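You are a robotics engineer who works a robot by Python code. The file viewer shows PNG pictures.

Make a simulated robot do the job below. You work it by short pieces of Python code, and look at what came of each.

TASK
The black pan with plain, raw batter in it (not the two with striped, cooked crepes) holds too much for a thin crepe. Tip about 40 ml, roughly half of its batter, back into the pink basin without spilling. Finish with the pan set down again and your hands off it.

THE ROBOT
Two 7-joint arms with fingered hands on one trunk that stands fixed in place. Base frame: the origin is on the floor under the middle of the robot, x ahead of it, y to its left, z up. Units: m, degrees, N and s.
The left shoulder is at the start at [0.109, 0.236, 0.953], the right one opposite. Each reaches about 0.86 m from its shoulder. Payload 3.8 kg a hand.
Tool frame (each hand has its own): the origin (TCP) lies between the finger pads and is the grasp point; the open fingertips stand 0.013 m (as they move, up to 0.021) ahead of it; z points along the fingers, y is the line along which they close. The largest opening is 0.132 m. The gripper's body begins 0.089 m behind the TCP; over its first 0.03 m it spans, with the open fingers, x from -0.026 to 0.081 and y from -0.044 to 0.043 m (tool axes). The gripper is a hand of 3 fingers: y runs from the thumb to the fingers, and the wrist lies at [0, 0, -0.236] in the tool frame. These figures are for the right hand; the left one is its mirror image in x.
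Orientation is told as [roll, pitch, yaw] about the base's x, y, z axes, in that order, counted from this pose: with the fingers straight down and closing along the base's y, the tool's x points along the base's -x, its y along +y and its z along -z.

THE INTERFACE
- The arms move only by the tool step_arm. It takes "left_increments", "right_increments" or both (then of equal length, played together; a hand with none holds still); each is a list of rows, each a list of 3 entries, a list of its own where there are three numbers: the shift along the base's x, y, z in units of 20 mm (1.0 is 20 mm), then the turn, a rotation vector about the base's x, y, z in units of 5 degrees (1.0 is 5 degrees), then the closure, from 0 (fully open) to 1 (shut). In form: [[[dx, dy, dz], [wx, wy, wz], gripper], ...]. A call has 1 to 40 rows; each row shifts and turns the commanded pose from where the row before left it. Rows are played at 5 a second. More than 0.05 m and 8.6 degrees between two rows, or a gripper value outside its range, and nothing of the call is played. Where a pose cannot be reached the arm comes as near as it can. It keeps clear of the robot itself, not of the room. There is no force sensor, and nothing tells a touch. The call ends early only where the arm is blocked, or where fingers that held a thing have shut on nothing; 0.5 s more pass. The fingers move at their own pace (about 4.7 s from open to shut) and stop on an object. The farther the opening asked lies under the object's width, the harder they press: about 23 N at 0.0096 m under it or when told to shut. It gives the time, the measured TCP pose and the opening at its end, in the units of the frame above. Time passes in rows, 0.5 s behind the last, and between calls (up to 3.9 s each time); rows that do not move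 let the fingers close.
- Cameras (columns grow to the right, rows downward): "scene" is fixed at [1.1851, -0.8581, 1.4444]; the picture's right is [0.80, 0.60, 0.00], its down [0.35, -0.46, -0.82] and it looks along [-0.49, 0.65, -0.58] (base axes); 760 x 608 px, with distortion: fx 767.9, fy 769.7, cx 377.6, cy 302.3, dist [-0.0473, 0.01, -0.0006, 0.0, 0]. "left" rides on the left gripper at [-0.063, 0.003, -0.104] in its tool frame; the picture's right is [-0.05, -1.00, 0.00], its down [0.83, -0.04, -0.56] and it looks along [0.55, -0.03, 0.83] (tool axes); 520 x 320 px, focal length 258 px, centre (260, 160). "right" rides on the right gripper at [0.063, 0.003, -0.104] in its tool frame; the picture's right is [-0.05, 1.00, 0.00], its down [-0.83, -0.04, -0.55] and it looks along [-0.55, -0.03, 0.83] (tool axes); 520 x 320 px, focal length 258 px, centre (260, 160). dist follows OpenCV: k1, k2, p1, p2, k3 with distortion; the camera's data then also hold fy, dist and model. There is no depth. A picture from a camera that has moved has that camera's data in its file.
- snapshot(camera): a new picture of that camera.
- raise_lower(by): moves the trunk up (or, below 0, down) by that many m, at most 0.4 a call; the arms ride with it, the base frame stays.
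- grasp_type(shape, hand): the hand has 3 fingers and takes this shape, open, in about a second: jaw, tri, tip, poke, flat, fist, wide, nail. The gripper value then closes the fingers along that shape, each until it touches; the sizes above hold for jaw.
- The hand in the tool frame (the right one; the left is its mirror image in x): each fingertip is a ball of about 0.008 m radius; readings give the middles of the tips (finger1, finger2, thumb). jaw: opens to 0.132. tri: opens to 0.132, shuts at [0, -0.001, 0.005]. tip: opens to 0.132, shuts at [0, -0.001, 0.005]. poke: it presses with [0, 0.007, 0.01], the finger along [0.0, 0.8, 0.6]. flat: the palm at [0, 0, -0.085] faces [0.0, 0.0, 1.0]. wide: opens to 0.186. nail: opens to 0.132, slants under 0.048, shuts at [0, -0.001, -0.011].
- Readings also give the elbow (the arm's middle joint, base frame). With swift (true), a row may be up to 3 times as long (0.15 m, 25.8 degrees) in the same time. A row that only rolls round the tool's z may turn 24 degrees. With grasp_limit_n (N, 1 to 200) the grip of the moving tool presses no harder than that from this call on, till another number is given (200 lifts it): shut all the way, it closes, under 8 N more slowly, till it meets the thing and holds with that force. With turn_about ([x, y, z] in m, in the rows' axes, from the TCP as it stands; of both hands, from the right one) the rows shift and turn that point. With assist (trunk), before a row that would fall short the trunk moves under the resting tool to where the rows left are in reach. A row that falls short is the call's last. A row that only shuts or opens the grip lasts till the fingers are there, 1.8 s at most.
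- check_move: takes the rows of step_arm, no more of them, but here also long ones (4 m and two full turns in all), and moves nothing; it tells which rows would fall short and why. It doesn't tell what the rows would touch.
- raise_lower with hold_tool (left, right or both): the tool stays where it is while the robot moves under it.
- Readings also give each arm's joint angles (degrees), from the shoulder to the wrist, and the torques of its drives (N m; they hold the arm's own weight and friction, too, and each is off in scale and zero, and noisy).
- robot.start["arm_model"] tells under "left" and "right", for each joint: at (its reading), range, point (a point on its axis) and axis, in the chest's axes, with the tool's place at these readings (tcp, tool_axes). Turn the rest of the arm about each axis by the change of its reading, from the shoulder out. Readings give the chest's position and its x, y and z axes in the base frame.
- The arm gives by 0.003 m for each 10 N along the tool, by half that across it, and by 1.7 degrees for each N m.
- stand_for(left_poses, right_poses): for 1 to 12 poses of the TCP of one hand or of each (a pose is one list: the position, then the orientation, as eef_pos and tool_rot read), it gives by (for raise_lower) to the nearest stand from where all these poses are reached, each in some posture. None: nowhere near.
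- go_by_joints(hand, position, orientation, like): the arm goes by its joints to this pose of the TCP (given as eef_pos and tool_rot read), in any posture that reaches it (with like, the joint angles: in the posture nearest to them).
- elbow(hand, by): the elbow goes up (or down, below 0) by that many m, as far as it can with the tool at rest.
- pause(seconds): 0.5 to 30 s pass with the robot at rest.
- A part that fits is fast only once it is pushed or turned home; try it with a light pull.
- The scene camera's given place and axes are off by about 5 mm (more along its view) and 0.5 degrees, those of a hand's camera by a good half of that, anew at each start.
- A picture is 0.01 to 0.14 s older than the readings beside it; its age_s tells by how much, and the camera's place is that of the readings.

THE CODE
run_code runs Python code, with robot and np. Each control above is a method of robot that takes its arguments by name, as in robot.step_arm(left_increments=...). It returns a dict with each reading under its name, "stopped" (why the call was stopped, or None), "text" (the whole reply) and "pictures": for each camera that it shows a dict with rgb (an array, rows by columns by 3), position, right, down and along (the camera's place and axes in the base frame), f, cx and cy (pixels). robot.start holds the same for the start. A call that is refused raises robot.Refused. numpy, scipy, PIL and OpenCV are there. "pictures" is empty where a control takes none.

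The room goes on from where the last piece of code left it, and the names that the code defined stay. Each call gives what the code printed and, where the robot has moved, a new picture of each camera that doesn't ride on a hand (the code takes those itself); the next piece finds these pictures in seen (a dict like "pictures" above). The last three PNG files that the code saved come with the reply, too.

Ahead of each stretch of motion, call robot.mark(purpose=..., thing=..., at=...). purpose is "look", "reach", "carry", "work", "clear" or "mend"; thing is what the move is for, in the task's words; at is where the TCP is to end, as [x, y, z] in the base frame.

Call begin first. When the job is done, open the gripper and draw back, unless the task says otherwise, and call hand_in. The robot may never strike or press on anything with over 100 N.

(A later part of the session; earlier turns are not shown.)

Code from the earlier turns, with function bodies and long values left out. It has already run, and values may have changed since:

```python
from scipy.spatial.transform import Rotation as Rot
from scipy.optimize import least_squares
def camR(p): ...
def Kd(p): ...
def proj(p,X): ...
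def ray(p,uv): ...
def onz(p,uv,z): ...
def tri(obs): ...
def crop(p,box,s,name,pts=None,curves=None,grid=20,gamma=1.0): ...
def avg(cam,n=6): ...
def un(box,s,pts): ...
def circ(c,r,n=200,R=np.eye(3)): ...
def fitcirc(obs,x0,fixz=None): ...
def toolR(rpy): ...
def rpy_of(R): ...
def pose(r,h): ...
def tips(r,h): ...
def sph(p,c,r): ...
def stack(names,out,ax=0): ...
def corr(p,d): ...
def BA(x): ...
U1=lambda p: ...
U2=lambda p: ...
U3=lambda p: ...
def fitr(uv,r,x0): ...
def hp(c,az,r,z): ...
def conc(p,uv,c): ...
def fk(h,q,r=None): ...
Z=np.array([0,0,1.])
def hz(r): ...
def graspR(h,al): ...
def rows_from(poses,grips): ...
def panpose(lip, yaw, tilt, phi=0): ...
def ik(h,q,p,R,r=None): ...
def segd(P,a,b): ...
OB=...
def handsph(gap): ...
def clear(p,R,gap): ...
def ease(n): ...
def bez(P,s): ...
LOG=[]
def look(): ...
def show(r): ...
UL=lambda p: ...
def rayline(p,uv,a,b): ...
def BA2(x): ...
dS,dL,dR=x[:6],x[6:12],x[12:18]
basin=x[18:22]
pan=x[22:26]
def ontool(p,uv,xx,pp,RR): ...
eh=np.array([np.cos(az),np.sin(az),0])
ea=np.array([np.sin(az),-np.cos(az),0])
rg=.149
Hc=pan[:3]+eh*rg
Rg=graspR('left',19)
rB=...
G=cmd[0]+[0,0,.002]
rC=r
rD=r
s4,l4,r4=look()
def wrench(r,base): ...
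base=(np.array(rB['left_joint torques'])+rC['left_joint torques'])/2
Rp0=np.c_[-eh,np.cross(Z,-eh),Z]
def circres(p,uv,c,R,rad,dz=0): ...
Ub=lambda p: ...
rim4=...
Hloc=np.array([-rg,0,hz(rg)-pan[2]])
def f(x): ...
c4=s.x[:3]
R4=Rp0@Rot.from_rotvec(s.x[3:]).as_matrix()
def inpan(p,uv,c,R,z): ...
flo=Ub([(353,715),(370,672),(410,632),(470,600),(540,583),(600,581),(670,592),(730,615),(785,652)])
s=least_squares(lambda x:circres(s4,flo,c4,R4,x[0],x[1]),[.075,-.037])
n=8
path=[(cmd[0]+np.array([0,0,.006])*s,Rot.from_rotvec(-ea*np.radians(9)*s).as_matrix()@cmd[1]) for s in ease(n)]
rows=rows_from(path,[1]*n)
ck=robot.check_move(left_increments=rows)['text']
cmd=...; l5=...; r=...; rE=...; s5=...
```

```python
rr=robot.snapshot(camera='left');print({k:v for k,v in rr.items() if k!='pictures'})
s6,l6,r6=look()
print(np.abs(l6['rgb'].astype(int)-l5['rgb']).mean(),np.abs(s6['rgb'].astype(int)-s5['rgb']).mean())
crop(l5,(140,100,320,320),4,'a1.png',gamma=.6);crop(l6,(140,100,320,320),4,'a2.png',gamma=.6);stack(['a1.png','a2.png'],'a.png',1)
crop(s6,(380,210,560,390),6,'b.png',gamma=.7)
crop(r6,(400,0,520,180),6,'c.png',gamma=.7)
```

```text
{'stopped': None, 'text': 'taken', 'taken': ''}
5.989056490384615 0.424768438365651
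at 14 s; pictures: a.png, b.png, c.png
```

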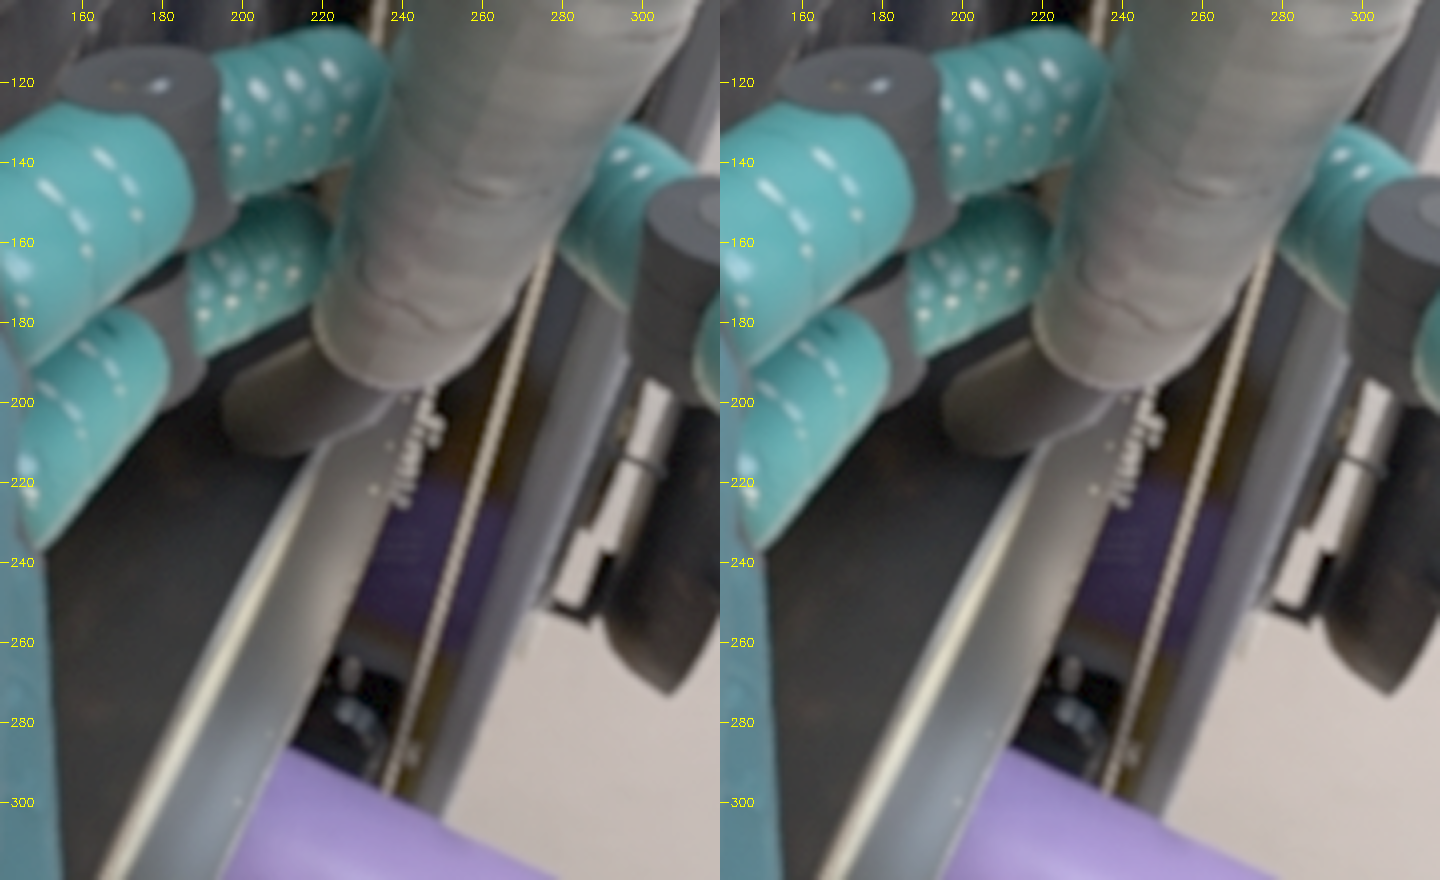

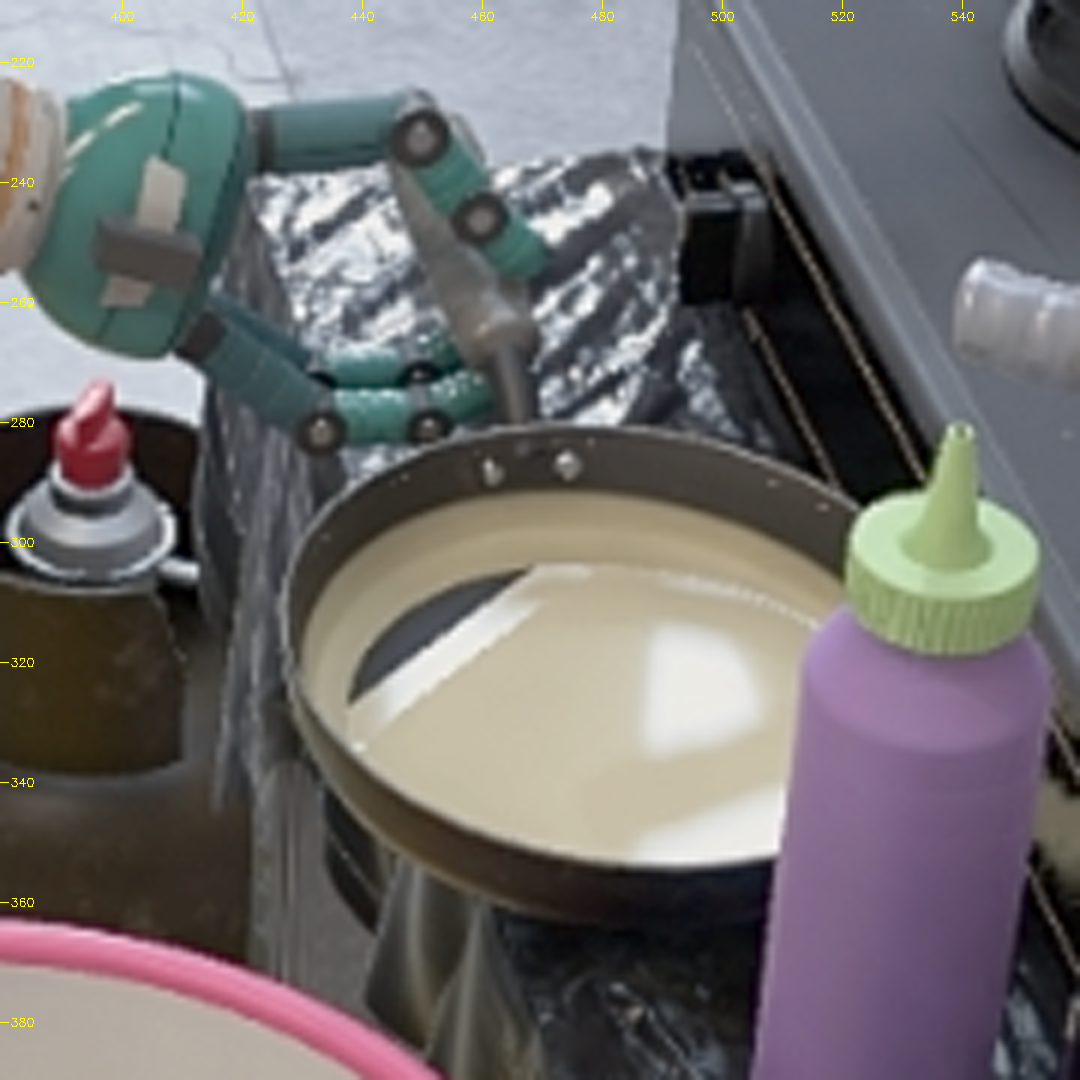

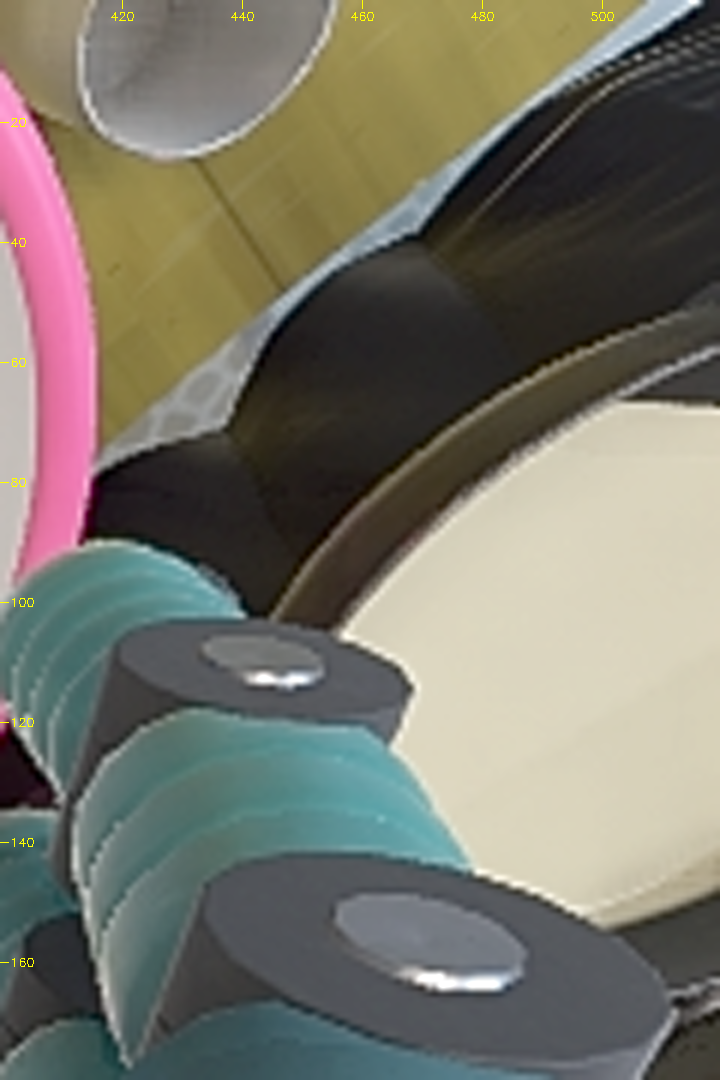

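```python
rim6=Ub([(285,635),(300,565),(345,503),(420,455),(510,430),(600,425),(700,438),(780,465),(835,493),(298,700),(350,765),(440,825),(540,857),(650,868),(750,862)])
rim6R=un((400,0),6,[(345,622),(400,555),(480,482),(560,428),(640,383),(710,353)])
rim6L=un((140,100),4,[(325,448),(275,525),(225,620),(165,742),(108,860),(398,510),(352,620),(290,745),(225,868)])
def fitpose(obs,r,x0,Rb=Rp0,hloc=None):
    pt,Rt=pose(r,'left')
    def f(x):
        R=Rb@Rot.from_rotvec(x[3:]).as_matrix()
        return np.concatenate([circres(p,uv,x[:3],R,rad,dz)/sg for p,uv,rad,dz,sg in obs]+[(x[:3]+R@Hloc-(pt+Rt@[0,.001,.003]))/.0015])
    s=least_squares(f,x0);return s.x[:3],Rb@Rot.from_rotvec(s.x[3:]).as_matrix(),s
c6,R6,s=fitpose([(s6,rim6,pan[3],0,.4),(r6,rim6R,pan[3],0,.8),(l6,rim6L,pan[3],0,1.5)],rE,np.r_[pan[:3]+[0,0,.02],0,.05,0])
print(c6,np.degrees(s.x[3:]),s.fun.round(1));print('front bottom',c6+R6@[.075,0,-.04])
print(wrench(rE,base)[0])
# volume model
def mkprof(depth=.038,rb=.076,rr=.097,mid=((.0805,.004),(.0895,.019))):
    return np.array([0,rb]+[m[0] for m in mid]+[rr]),np.array([-depth,-depth]+[-depth+m[1] for m in mid]+[0])
gx=np.linspace(-.1,.1,501);GX,GY=np.meshgrid(gx,gx);GR=np.hypot(GX,GY);dA=(gx[1]-gx[0])**2
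def vol(prof,tilt,x0,z0):
    m=GR<=prof[0][-1];zb=np.interp(GR[m],*prof)
    return np.maximum(0,z0+(GX[m]-x0)*np.tan(np.radians(tilt))-zb).sum()*dA*1e6
for prof in [mkprof(),mkprof(mid=()),mkprof(depth=.04)]:
    print('at 7deg',vol(prof,7,-.023,prof[1][0]),[ (t,round(vol(prof,t,prof[0][-1],0))) for t in range(14,40,2)])
```

```text
[0.6818 0.0913 0.6601] [-0.4014  4.0674  1.5576] [ 1.5  2.4  1.  -0.4 -0.7 -0.5 -0.   1.1  1.7 -1.2 -1.  -1.2  0.   1.4  0.9  1.   0.1 -0.6 -0.4 -0.5 -0.3 -0.1 -0.5  0.2  1.1  1.6 -0.5 -0.6  0.1  0.7  2.1
 -2.1 -0.3]
front bottom [0.7335 0.0413 0.6149]
[ 2.5479 -0.6818 -0.6905]
at 7deg 77.11261247966596 [(14, 330), (16, 271), (18, 225), (20, 188), (22, 158), (24, 134), (26, 114), (28, 97), (30, 83), (32, 71), (34, 61), (36, 52), (38, 44)]
at 7deg 72.58354107846158 [(14, 312), (16, 255), (18, 210), (20, 174), (22, 145), (24, 122), (26, 103), (28, 87), (30, 73), (32, 62), (34, 52), (36, 44), (38, 36)]
at 7deg 77.11261247966596 [(14, 374), (16, 309), (18, 258), (20, 216), (22, 183), (24, 155), (26, 133), (28, 114), (30, 98), (32, 84), (34, 72), (36, 62), (38, 53)]
at 14 s; pictures: none, as the robot has not moved
```

```python
def rel(c,R,pp): return pp[1].T@(c-pp[0]),pp[1].T@R
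def ang(R): return Rot.from_matrix(R).as_euler('ZYX',degrees=True)
LIP=np.array([pan[3],0,0])
def tool_for(lip,ypr,rl):
    R=Rot.from_euler('ZYX',ypr,degrees=True).as_matrix();c=np.array(lip)-R@LIP
    Rt=R@rl[1].T;return (c-Rt@rl[0],Rt),(c,R)
def panclear(c,R):
    W=np.r_[circ(c,pan[3]+.002,R=R),circ(c+R@[0,0,-.041],.078,R=R),circ(c+R@[0,0,-.025],.091,R=R)]
    d={k:round(float((segd(W,a,b)-r).min()),3) for k,(a,b,r) in OB.items() if k!='h1'}
    d['basin']=round(float(np.hypot(np.linalg.norm(W[:,:2]-basin[:2],axis=1)-basin[3],W[:,2]-basin[2]).min()-.007),3);d['z']=round(float(W[:,2].min()),3);return d
rl=rel(c6,R6,cmd);lip0=c6+R6@LIP;a0=ang(R6);print(lip0,a0)
n=6
pp=[tool_for(lip0+np.array([-.012,-.012,.028])*s,a0+np.array([-3,0,0])*s,rl) for s in ease(n)]
path=[a for a,b in pp];print(panclear(*pp[0][1]),panclear(*pp[-1][1]),clear(*path[-1],.023))
rows=rows_from(path,[1]*n)
ck=robot.check_move(left_increments=rows)['text'];print(ck)
if 'every row is in reach' in ck:
    robot.mark(purpose='carry',thing='black pan with raw batter',at=path[-1][0].tolist())
    r=robot.step_arm(left_increments=rows);LOG.append(r);show(r);cmd=path[-1];rF=r
    s7,l7,r7=look()
    crop(l6,(140,100,320,320),4,'a1.png',gamma=.6);crop(l7,(140,100,320,320),4,'a2.png',gamma=.6);stack(['a1.png','a2.png'],'a.png',1)
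    crop(s7,(380,210,560,390),6,'b.png',gamma=.7,curves=[proj(s7,circ(pp[-1][1][0],pan[3],R=pp[-1][1][1]))])
```

```text
[0.7522 0.0236 0.6532] [-43.8903   4.0723  -0.3466]
{'h3': 0.132, 'h2': 0.12, 'bottle': 0.025, 'ladle': 0.258, 'basin': 0.046, 'z': 0.614} {'h3': 0.111, 'h2': 0.093, 'bottle': 0.028, 'ladle': 0.263, 'basin': 0.058, 'z': 0.642} {'h3': 0.047, 'h2': 0.199, 'h1': 0.02, 'bottle': 0.253, 'ladle': 0.333, 'zmin': 0.667}
every row is in reach
left fingertips at the last pose, as now bent (base frame): [[0.561, 0.198, 0.691], [0.577, 0.179, 0.687], [0.573, 0.2, 0.725]]
{'stopped': None, 't': 15.4, 'left_eef_pos': [0.5685, 0.1924, 0.7091], 'left_tool_rot': [-71.0, 8.6, 131.7], 'left_finger_gap': 0.0226, 'left_shape': 'jaw', 'left_fingertips': [[-0.0119, 0.0161, 0.0033], [0.0128, 0.0244, 0.0054], [0.0001, -0.0186, 0.0027]], 'left_joint angles': [130.4, 38.5, -121.3, 116.0, -136.8, 111.6, 163.1], 'left_joint torques': [18.5, 5.37, 3.9, -0.71, -1.23, 2.05, 0.42], 'left_elbow': [0.4316, 0.2652, 0.9904], "left joints allow a turn about the tool's z of": [350.0, -10.0], 'chest position': [0.064, 0.0011, 0.9566]}
at 15 s; pictures: scene, a.png, b.png
```

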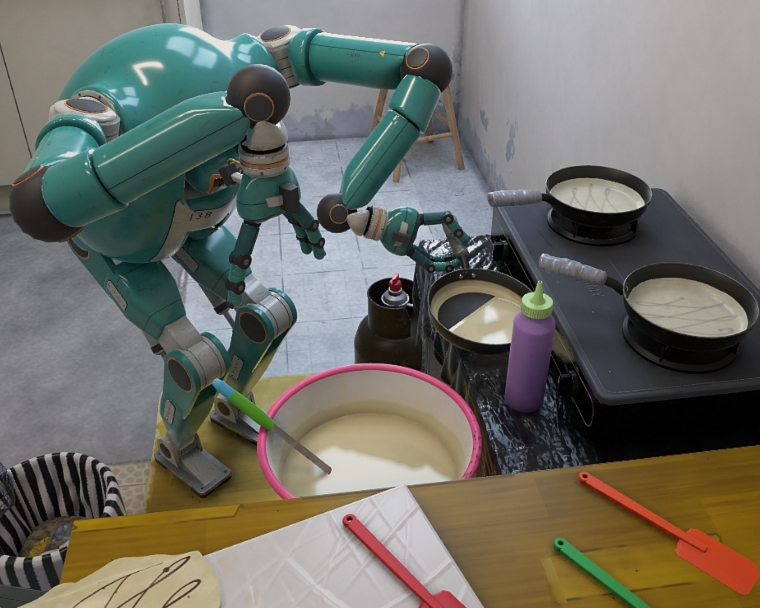

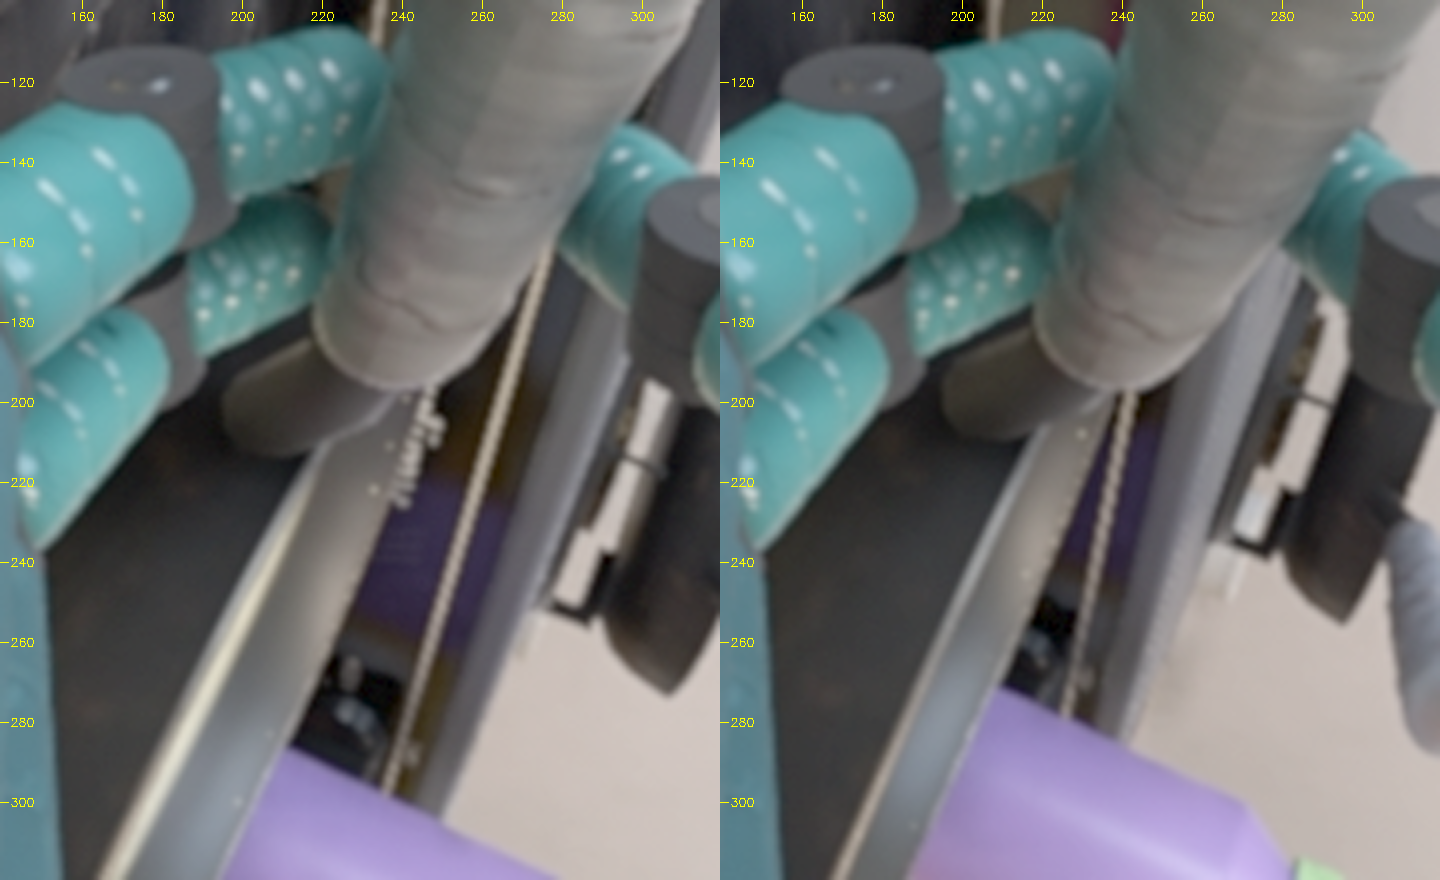

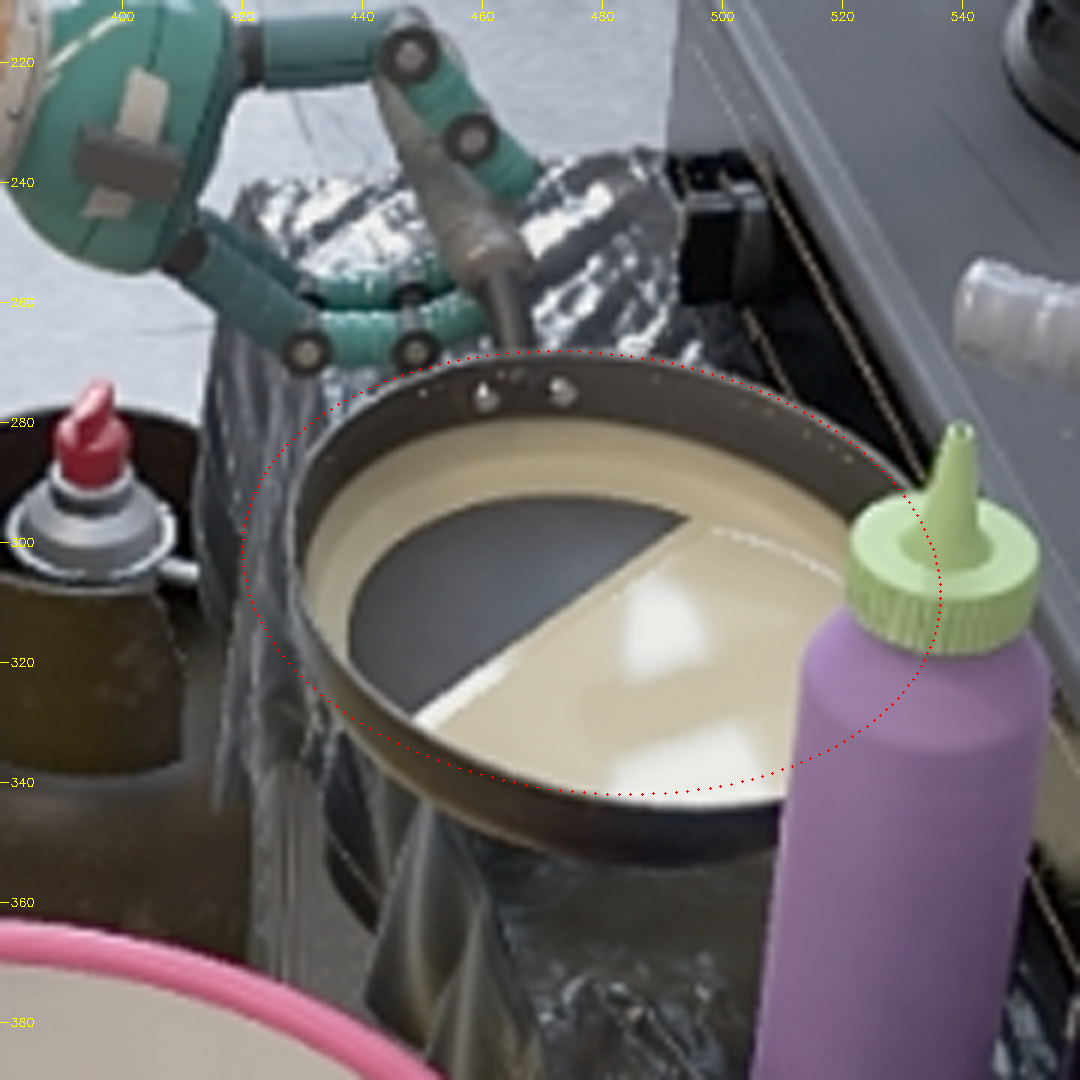

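```python
l8=corr(avg('left',1),dL)
print('change',np.abs(l8['rgb'].astype(int)-l7['rgb'])[200:320,160:240].mean())
n=9
px=Rot.from_euler('z',-3,degrees=True).apply(-eh);py=np.cross(Z,px)
rollp=np.array([0,1.8,4,6,7.8,9.3,10.5,11.3,11.8,12])
es=np.array([0,.06,.17,.31,.47,.63,.78,.9,.97,1])
path=[(cmd[0]+np.array([.004,-.02,.012])*s,(Rot.from_euler('z',-16*s,degrees=True)*Rot.from_rotvec(py*np.radians(4*s))*Rot.from_rotvec(px*np.radians(ro))).as_matrix()@cmd[1]) for s,ro in zip(es,rollp)]
cl=[panclear(p+R@rl[0],R@rl[1]) for p,R in path];print(cl[-1],min(c['z'] for c in cl),clear(*path[-1],.023))
rows=rows_from(path,[1]*n)
ck=robot.check_move(left_increments=rows)['text'];print(ck)
if 'every row is in reach' in ck:
    robot.mark(purpose='carry',thing='black pan with raw batter',at=path[-1][0].tolist())
    r=robot.step_arm(left_increments=rows);LOG.append(r);show(r);cmd=path[-1];rG=r
    s9,l9,r9=look()
    crop(l8,(140,100,320,320),4,'a1.png',gamma=.6);crop(l9,(140,100,320,320),4,'a2.png',gamma=.6);stack(['a1.png','a2.png'],'a.png',1)
    crop(s9,(380,210,560,390),6,'b.png',gamma=.7)
    crop(r9,(360,0,520,180),6,'c.png',gamma=.7)
```

```text
change 3.227152777777778
{'h3': 0.122, 'h2': 0.076, 'bottle': 0.039, 'ladle': 0.223, 'basin': 0.032, 'z': 0.633} 0.633 {'h3': 0.059, 'h2': 0.183, 'h1': 0.027, 'bottle': 0.24, 'ladle': 0.358, 'zmin': 0.67}
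every row is in reach
left fingertips at the last pose, as now bent (base frame): [[0.57, 0.183, 0.704], [0.581, 0.161, 0.698], [0.576, 0.176, 0.739]]
{'stopped': None, 't': 17.6, 'left_eef_pos': [0.5725, 0.1728, 0.7219], 'left_tool_rot': [-83.2, 4.8, 113.7], 'left_finger_gap': 0.0211, 'left_shape': 'jaw', 'left_fingertips': [[-0.012, 0.0107, 0.0034], [0.0112, 0.0245, 0.0056], [-0.0002, -0.0173, 0.0033]], 'left_joint angles': [132.2, 33.3, -133.4, 120.6, -152.6, 115.6, 162.9], 'left_joint torques': [16.67, 4.2, 3.37, -0.5, -0.95, 2.31, 0.38], 'left_elbow': [0.4334, 0.2393, 0.9887], "left joints allow a turn about the tool's z of": [350.0, -10.0], 'chest position': [0.0641, 0.0011, 0.9566]}
at 18 s; pictures: scene, a.png, b.png, c.png
```

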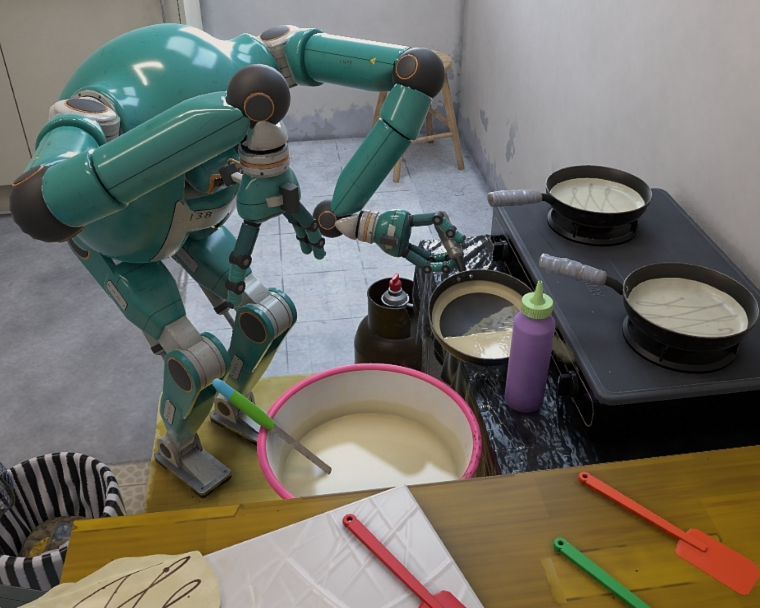

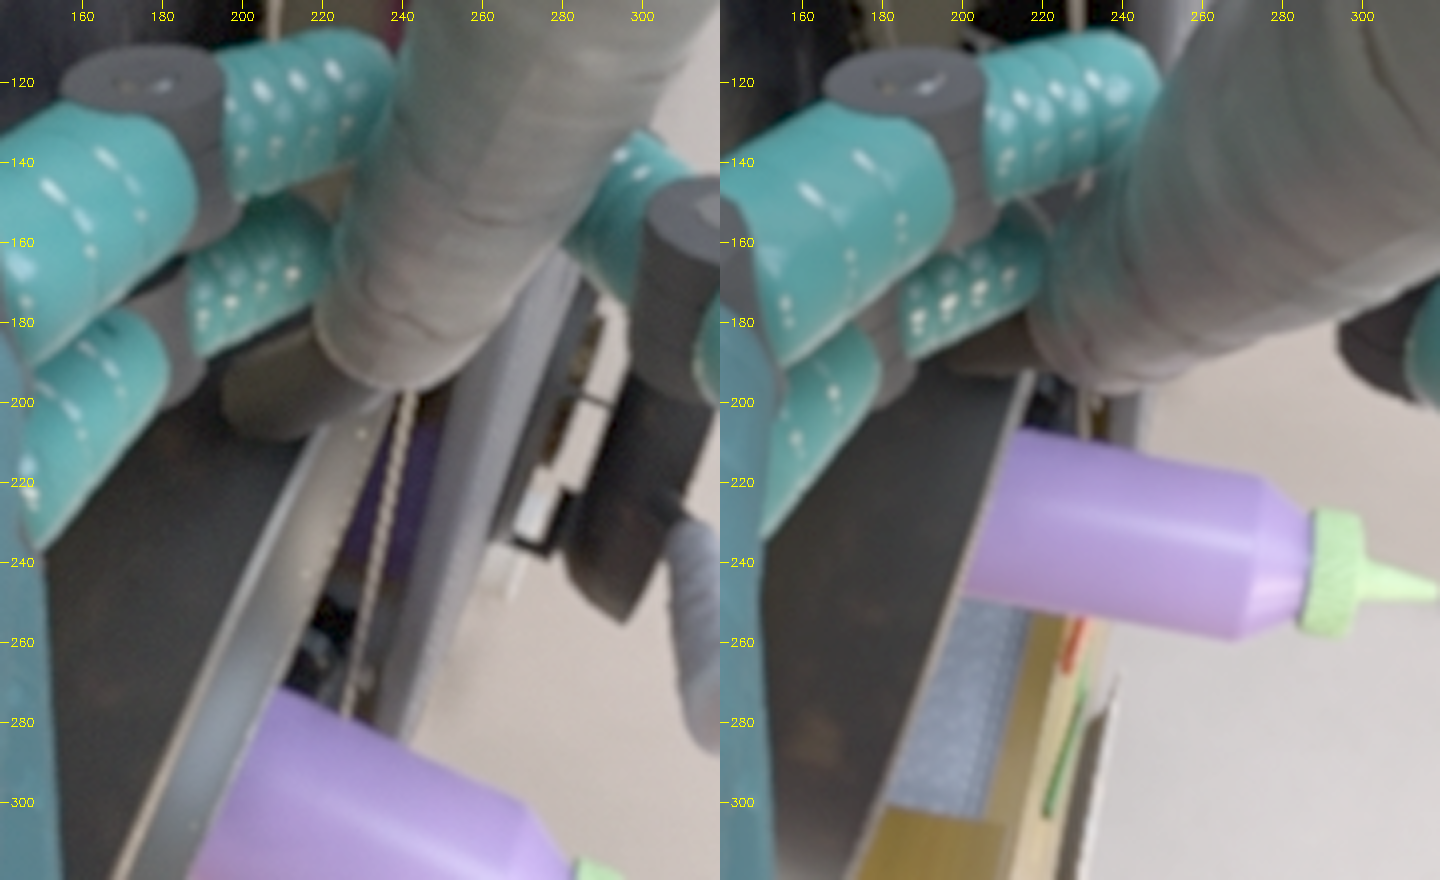

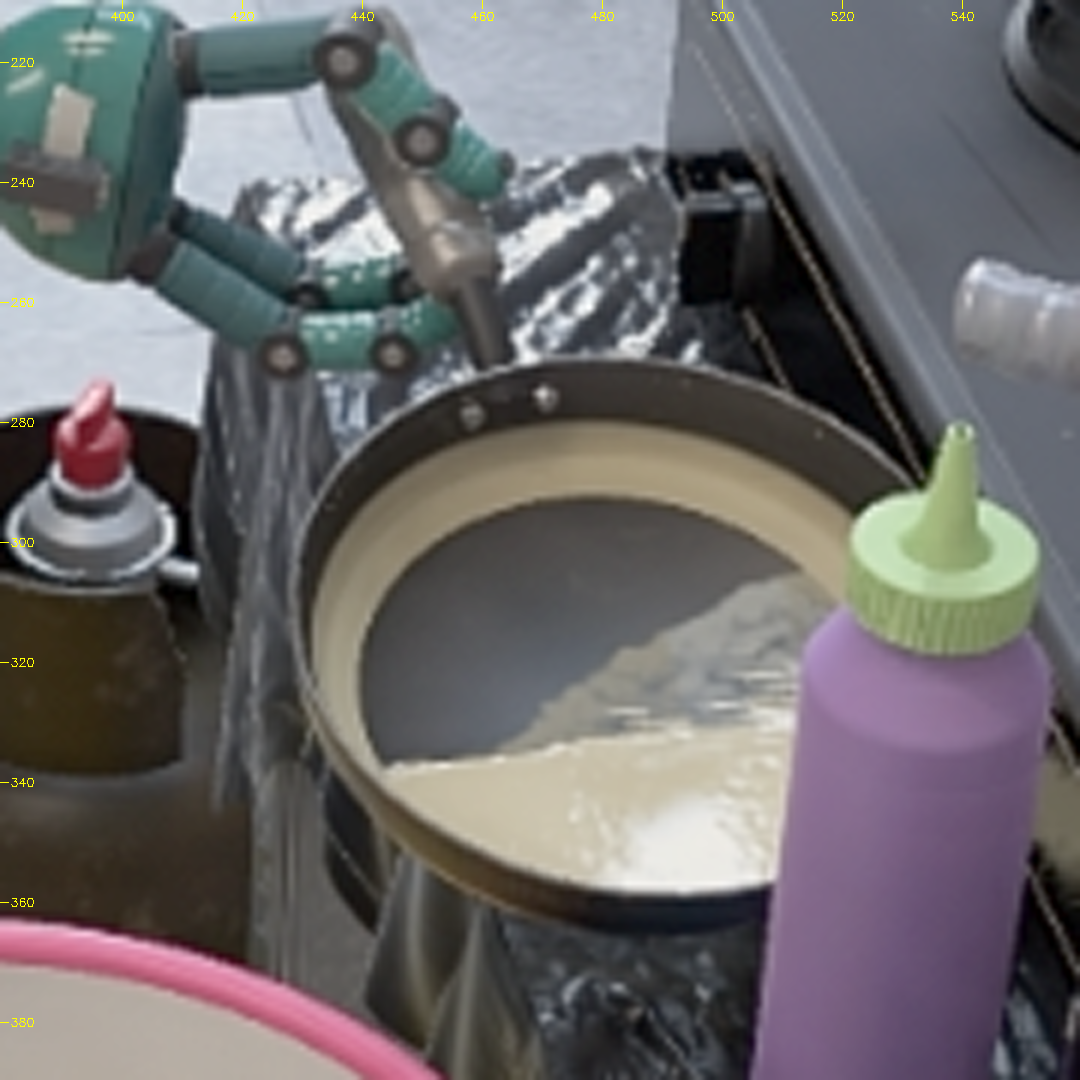

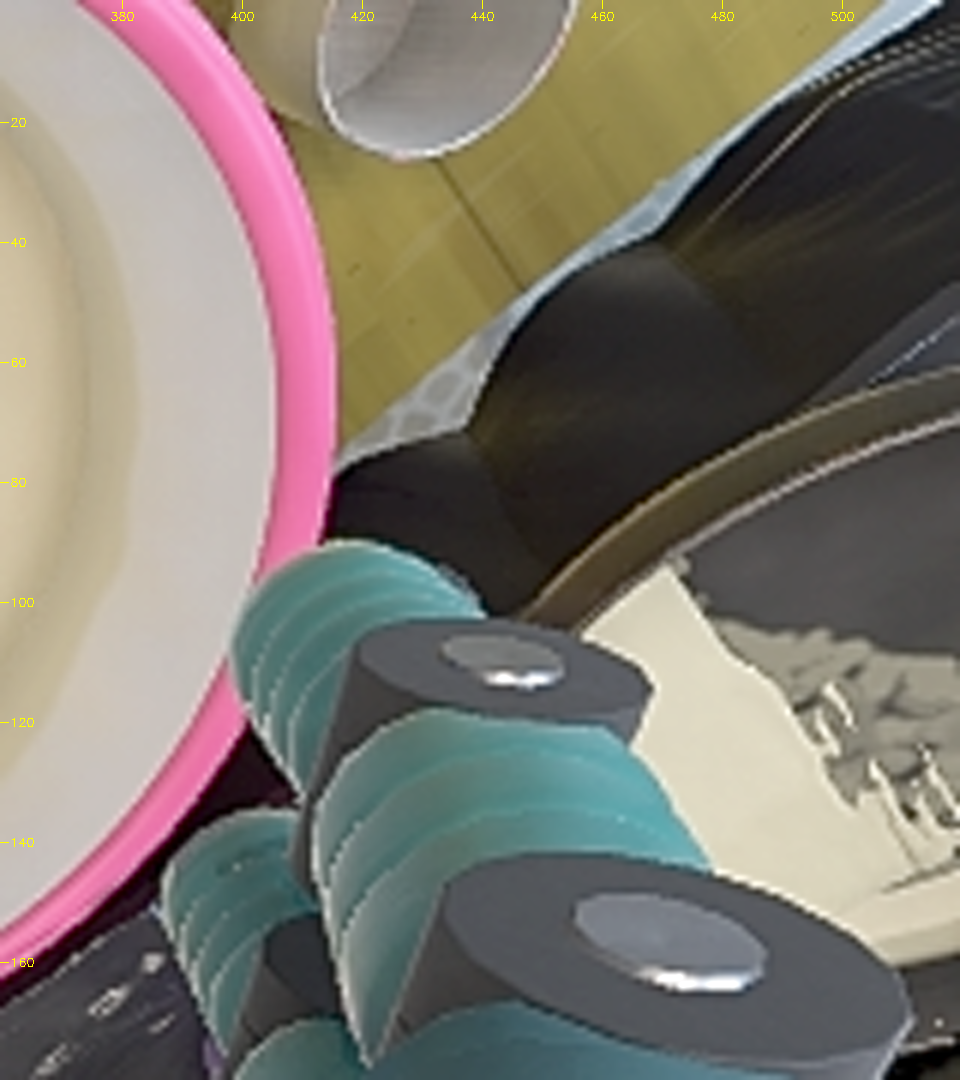

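```python
s10=corr(avg('scene',1),dS)
print('change',np.abs(s10['rgb'].astype(int)-s9['rgb'])[260:370,420:540].mean())
rim9=Ub([(295,600),(310,510),(365,435),(450,383),(540,361),(630,357),(720,369),(810,400),(890,455),(308,700),(365,785),(450,848),(560,886),(660,897),(760,890)])
rim9R=un((360,0),6,[(585,628),(660,562),(740,510),(830,466),(940,424)])
rim9L=un((140,100),4,[(308,380),(275,490),(235,610),(190,740),(138,865)])
c9,R9,s=fitpose([(s9,rim9,pan[3],0,.4),(r9,rim9R,pan[3],0,.8),(l9,rim9L,pan[3],0,1.5)],rG,np.r_[pan[:3]+[0.02,0,.04],0,.25,0.1])
print(c9,ang(R9),s.fun.round(1),panclear(c9,R9))
rim7=Ub([(292,540),(305,460),(360,400),(450,361),(540,350),(640,358),(740,388),(830,432),(890,475),(310,630),(370,705),(460,765),(560,797),(660,810),(760,806)])
rim7L=un((140,100),4,[(315,435),(275,510),(225,615),(165,760),(122,865),(370,450),(320,580),(270,700),(198,865)])
c7,R7,s=fitpose([(s7,rim7,pan[3],0,.4),(l7,rim7L,pan[3],0,1.5)],rF,np.r_[pan[:3]+[0.0,0,.04],0,.1,0.1])
print(c7,ang(R7),s.fun.round(1),panclear(c7,R7))
for c,R,r_ in [(c4,R4,rD),(c6,R6,rE),(c7,R7,rF),(c9,R9,rG)]:
    pt,Rt=pose(r_,'left');hd=R@[-.996,0,.09];T=tips(r_,'left');u=(T[2]-T[1])/np.linalg.norm(T[2]-T[1])
    com=c+R@[-.02,0,-.027]
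    print('handle dir in tool',Rt.T@hd,'hinge lever',np.cross(com-T[1],-Z)@u,'wrench',wrench(r_,base)[0])
crop(l9,(0,0,520,320),3,'a.png',gamma=.7,pts=proj(l9,tips(rG,'left')))
print('bottle tip',tri([(s9,Ub([(960,430)])[0]),(l9,np.array([320,247.]))]),'cap',tri([(s9,Ub([(945,550)])[0]),(l9,np.array([299,243.]))]))
```

```text
change 1.2021969696969697
[0.6889 0.0839 0.6754] [-38.4516  15.03     3.3309] [ 2.7 -0.2 -1.2 -0.8  0.7  0.9  0.2 -1.  -0.6 -1.  -2.  -1.7  0.2  0.9 -0.4  1.4  0.4  0.   0.2  0.2 -1.1 -0.3  0.3  1.   0.9  1.6 -1.3  0.5] {'h3': 0.111, 'h2': 0.106, 'bottle': 0.018, 'ladle': 0.259, 'basin': 0.046, 'z': 0.615}
[0.6794 0.0932 0.6812] [-42.5249   6.8905  -4.4399] [ 4.1  0.4 -1.1 -1.4 -0.8 -0.2  1.2  1.1  0.1 -0.1 -1.7 -2.3 -0.4  1.   1.2 -0.4 -0.8 -0.7  0.3  0.8 -0.1 -0.6 -0.9 -1.3  0.6 -0.5 -0.4] {'h3': 0.111, 'h2': 0.109, 'bottle': 0.029, 'ladle': 0.27, 'basin': 0.062, 'z': 0.629}
handle dir in tool [-0.9782 -0.1796 -0.105 ] hinge lever 0.028701279848794628 wrench [ 1.5691 -0.4906 -0.6619]
handle dir in tool [-0.9499 -0.2843 -0.1303] hinge lever 0.03306331024222908 wrench [ 2.5479 -0.6818 -0.6905]
handle dir in tool [-0.9316 -0.3029 -0.201 ] hinge lever 0.03405638949585492 wrench [ 4.5646 -0.5353 -0.2388]
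handle dir in tool [-0.7957 -0.3577 -0.4889] hinge lever 0.025218937232649723 wrench [-0.176  -0.9153 -1.2011]
bottle tip (array([0.81  , 0.012 , 0.8254]), [array([ 0.3, -0.7]), array([-0.7,  0.3])]) cap (array([0.8118, 0.0101, 0.7934]), [array([ 0.9, -1.5]), array([-1.4,  0.9])])
at 18 s; pictures: a.png
```

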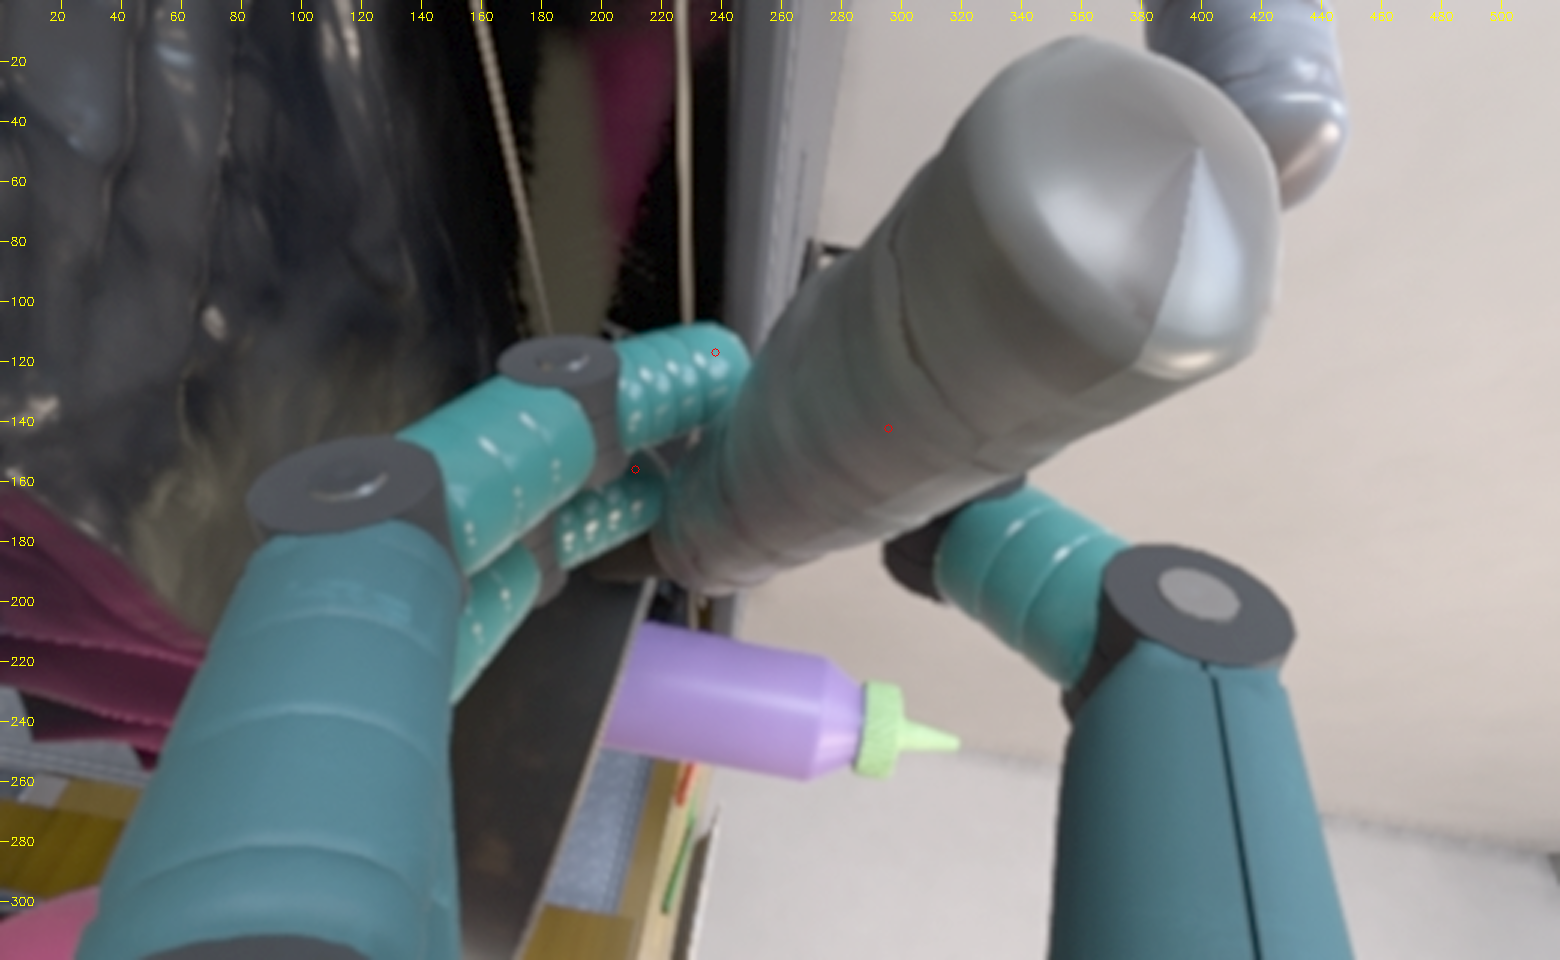

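```python
es=np.array([0,.11,.23,.37,.53,.69,.83,.93,.985,1]);eh_=np.array([0,.22,.45,.62,.75,.85,.92,.97,1,1]);er=np.array([0,.03,.1,.25,.45,.65,.82,.94,.99,1])
d=np.array([.557,.180,.650])-cmd[0]
ay=np.cross(Z,R9[:,0]);ay/=np.linalg.norm(ay)
for back in [6,3,0]:
    path=[(cmd[0]+d*[h,h,s],Rot.from_rotvec(-ay*np.radians(back*q_)).as_matrix()@cmd[1]) for s,h,q_ in zip(es,eh_,er)]
    rows=rows_from(path,[1]*9)
    ck=robot.check_move(left_increments=rows)['text'];print(back,ck)
    if 'every row is in reach' in ck:
        robot.mark(purpose='mend',thing='black pan with raw batter',at=path[-1][0].tolist())
        r=robot.step_arm(left_increments=rows);LOG.append(r);show(r);cmd=path[-1];rH=r
        s11,l11,r11=look()
        crop(l11,(0,0,520,320),3,'a.png',gamma=.7)
        crop(s11,(380,210,560,390),6,'b.png',gamma=.7,curves=[proj(s11,circ(pan[:3],pan[3]))])
        crop(r11,(360,0,520,180),6,'c.png',gamma=.7)
        break
```

```text
6 left hand would fall short: row 5, 6, 8 (row 5: joint 6, 7 at its end (1 is at the shoulder); short by 0.012 m and 2.0 degrees; another posture of the arm reaches the last pose; with assist the robot looks for a place from which the rows are in reach)
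left fingertips at the last pose, as now bent (base frame): [[0.556, 0.189, 0.636], [0.567, 0.166, 0.628], [0.56, 0.184, 0.666]]
3 left hand would fall short: row 6 (row 6: joint 6, 7 at its end (1 is at the shoulder); short by 0.008 m and 1.0 degrees; another posture of the arm reaches the last pose; with assist the robot looks for a place from which the rows are in reach)
left fingertips at the last pose, as now bent (base frame): [[0.555, 0.19, 0.637], [0.566, 0.167, 0.627], [0.561, 0.183, 0.666]]
0 every row is in reach
left fingertips at the last pose, as now bent (base frame): [[0.555, 0.19, 0.637], [0.565, 0.167, 0.626], [0.562, 0.183, 0.666]]
{'stopped': None, 't': 20.3, 'left_eef_pos': [0.557, 0.1799, 0.6496], 'left_tool_rot': [-83.2, 5.1, 113.6], 'left_finger_gap': 0.0186, 'left_shape': 'jaw', 'left_fingertips': [[-0.0117, 0.0094, 0.0026], [0.012, 0.0208, 0.0039], [0.0001, -0.014, 0.0026]], 'left_joint angles': [124.0, 25.9, -139.1, 112.8, -152.9, 115.2, 171.2], 'left_joint torques': [14.86, 4.02, 1.43, 0.8, -0.51, 1.33, 0.05], 'left_elbow': [0.4342, 0.2131, 0.9294], "left joints allow a turn about the tool's z of": [350.0, 0.0], 'chest position': [0.0637, 0.0011, 0.9571]}
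at 21 s; pictures: scene, a.png, b.png, c.png
```

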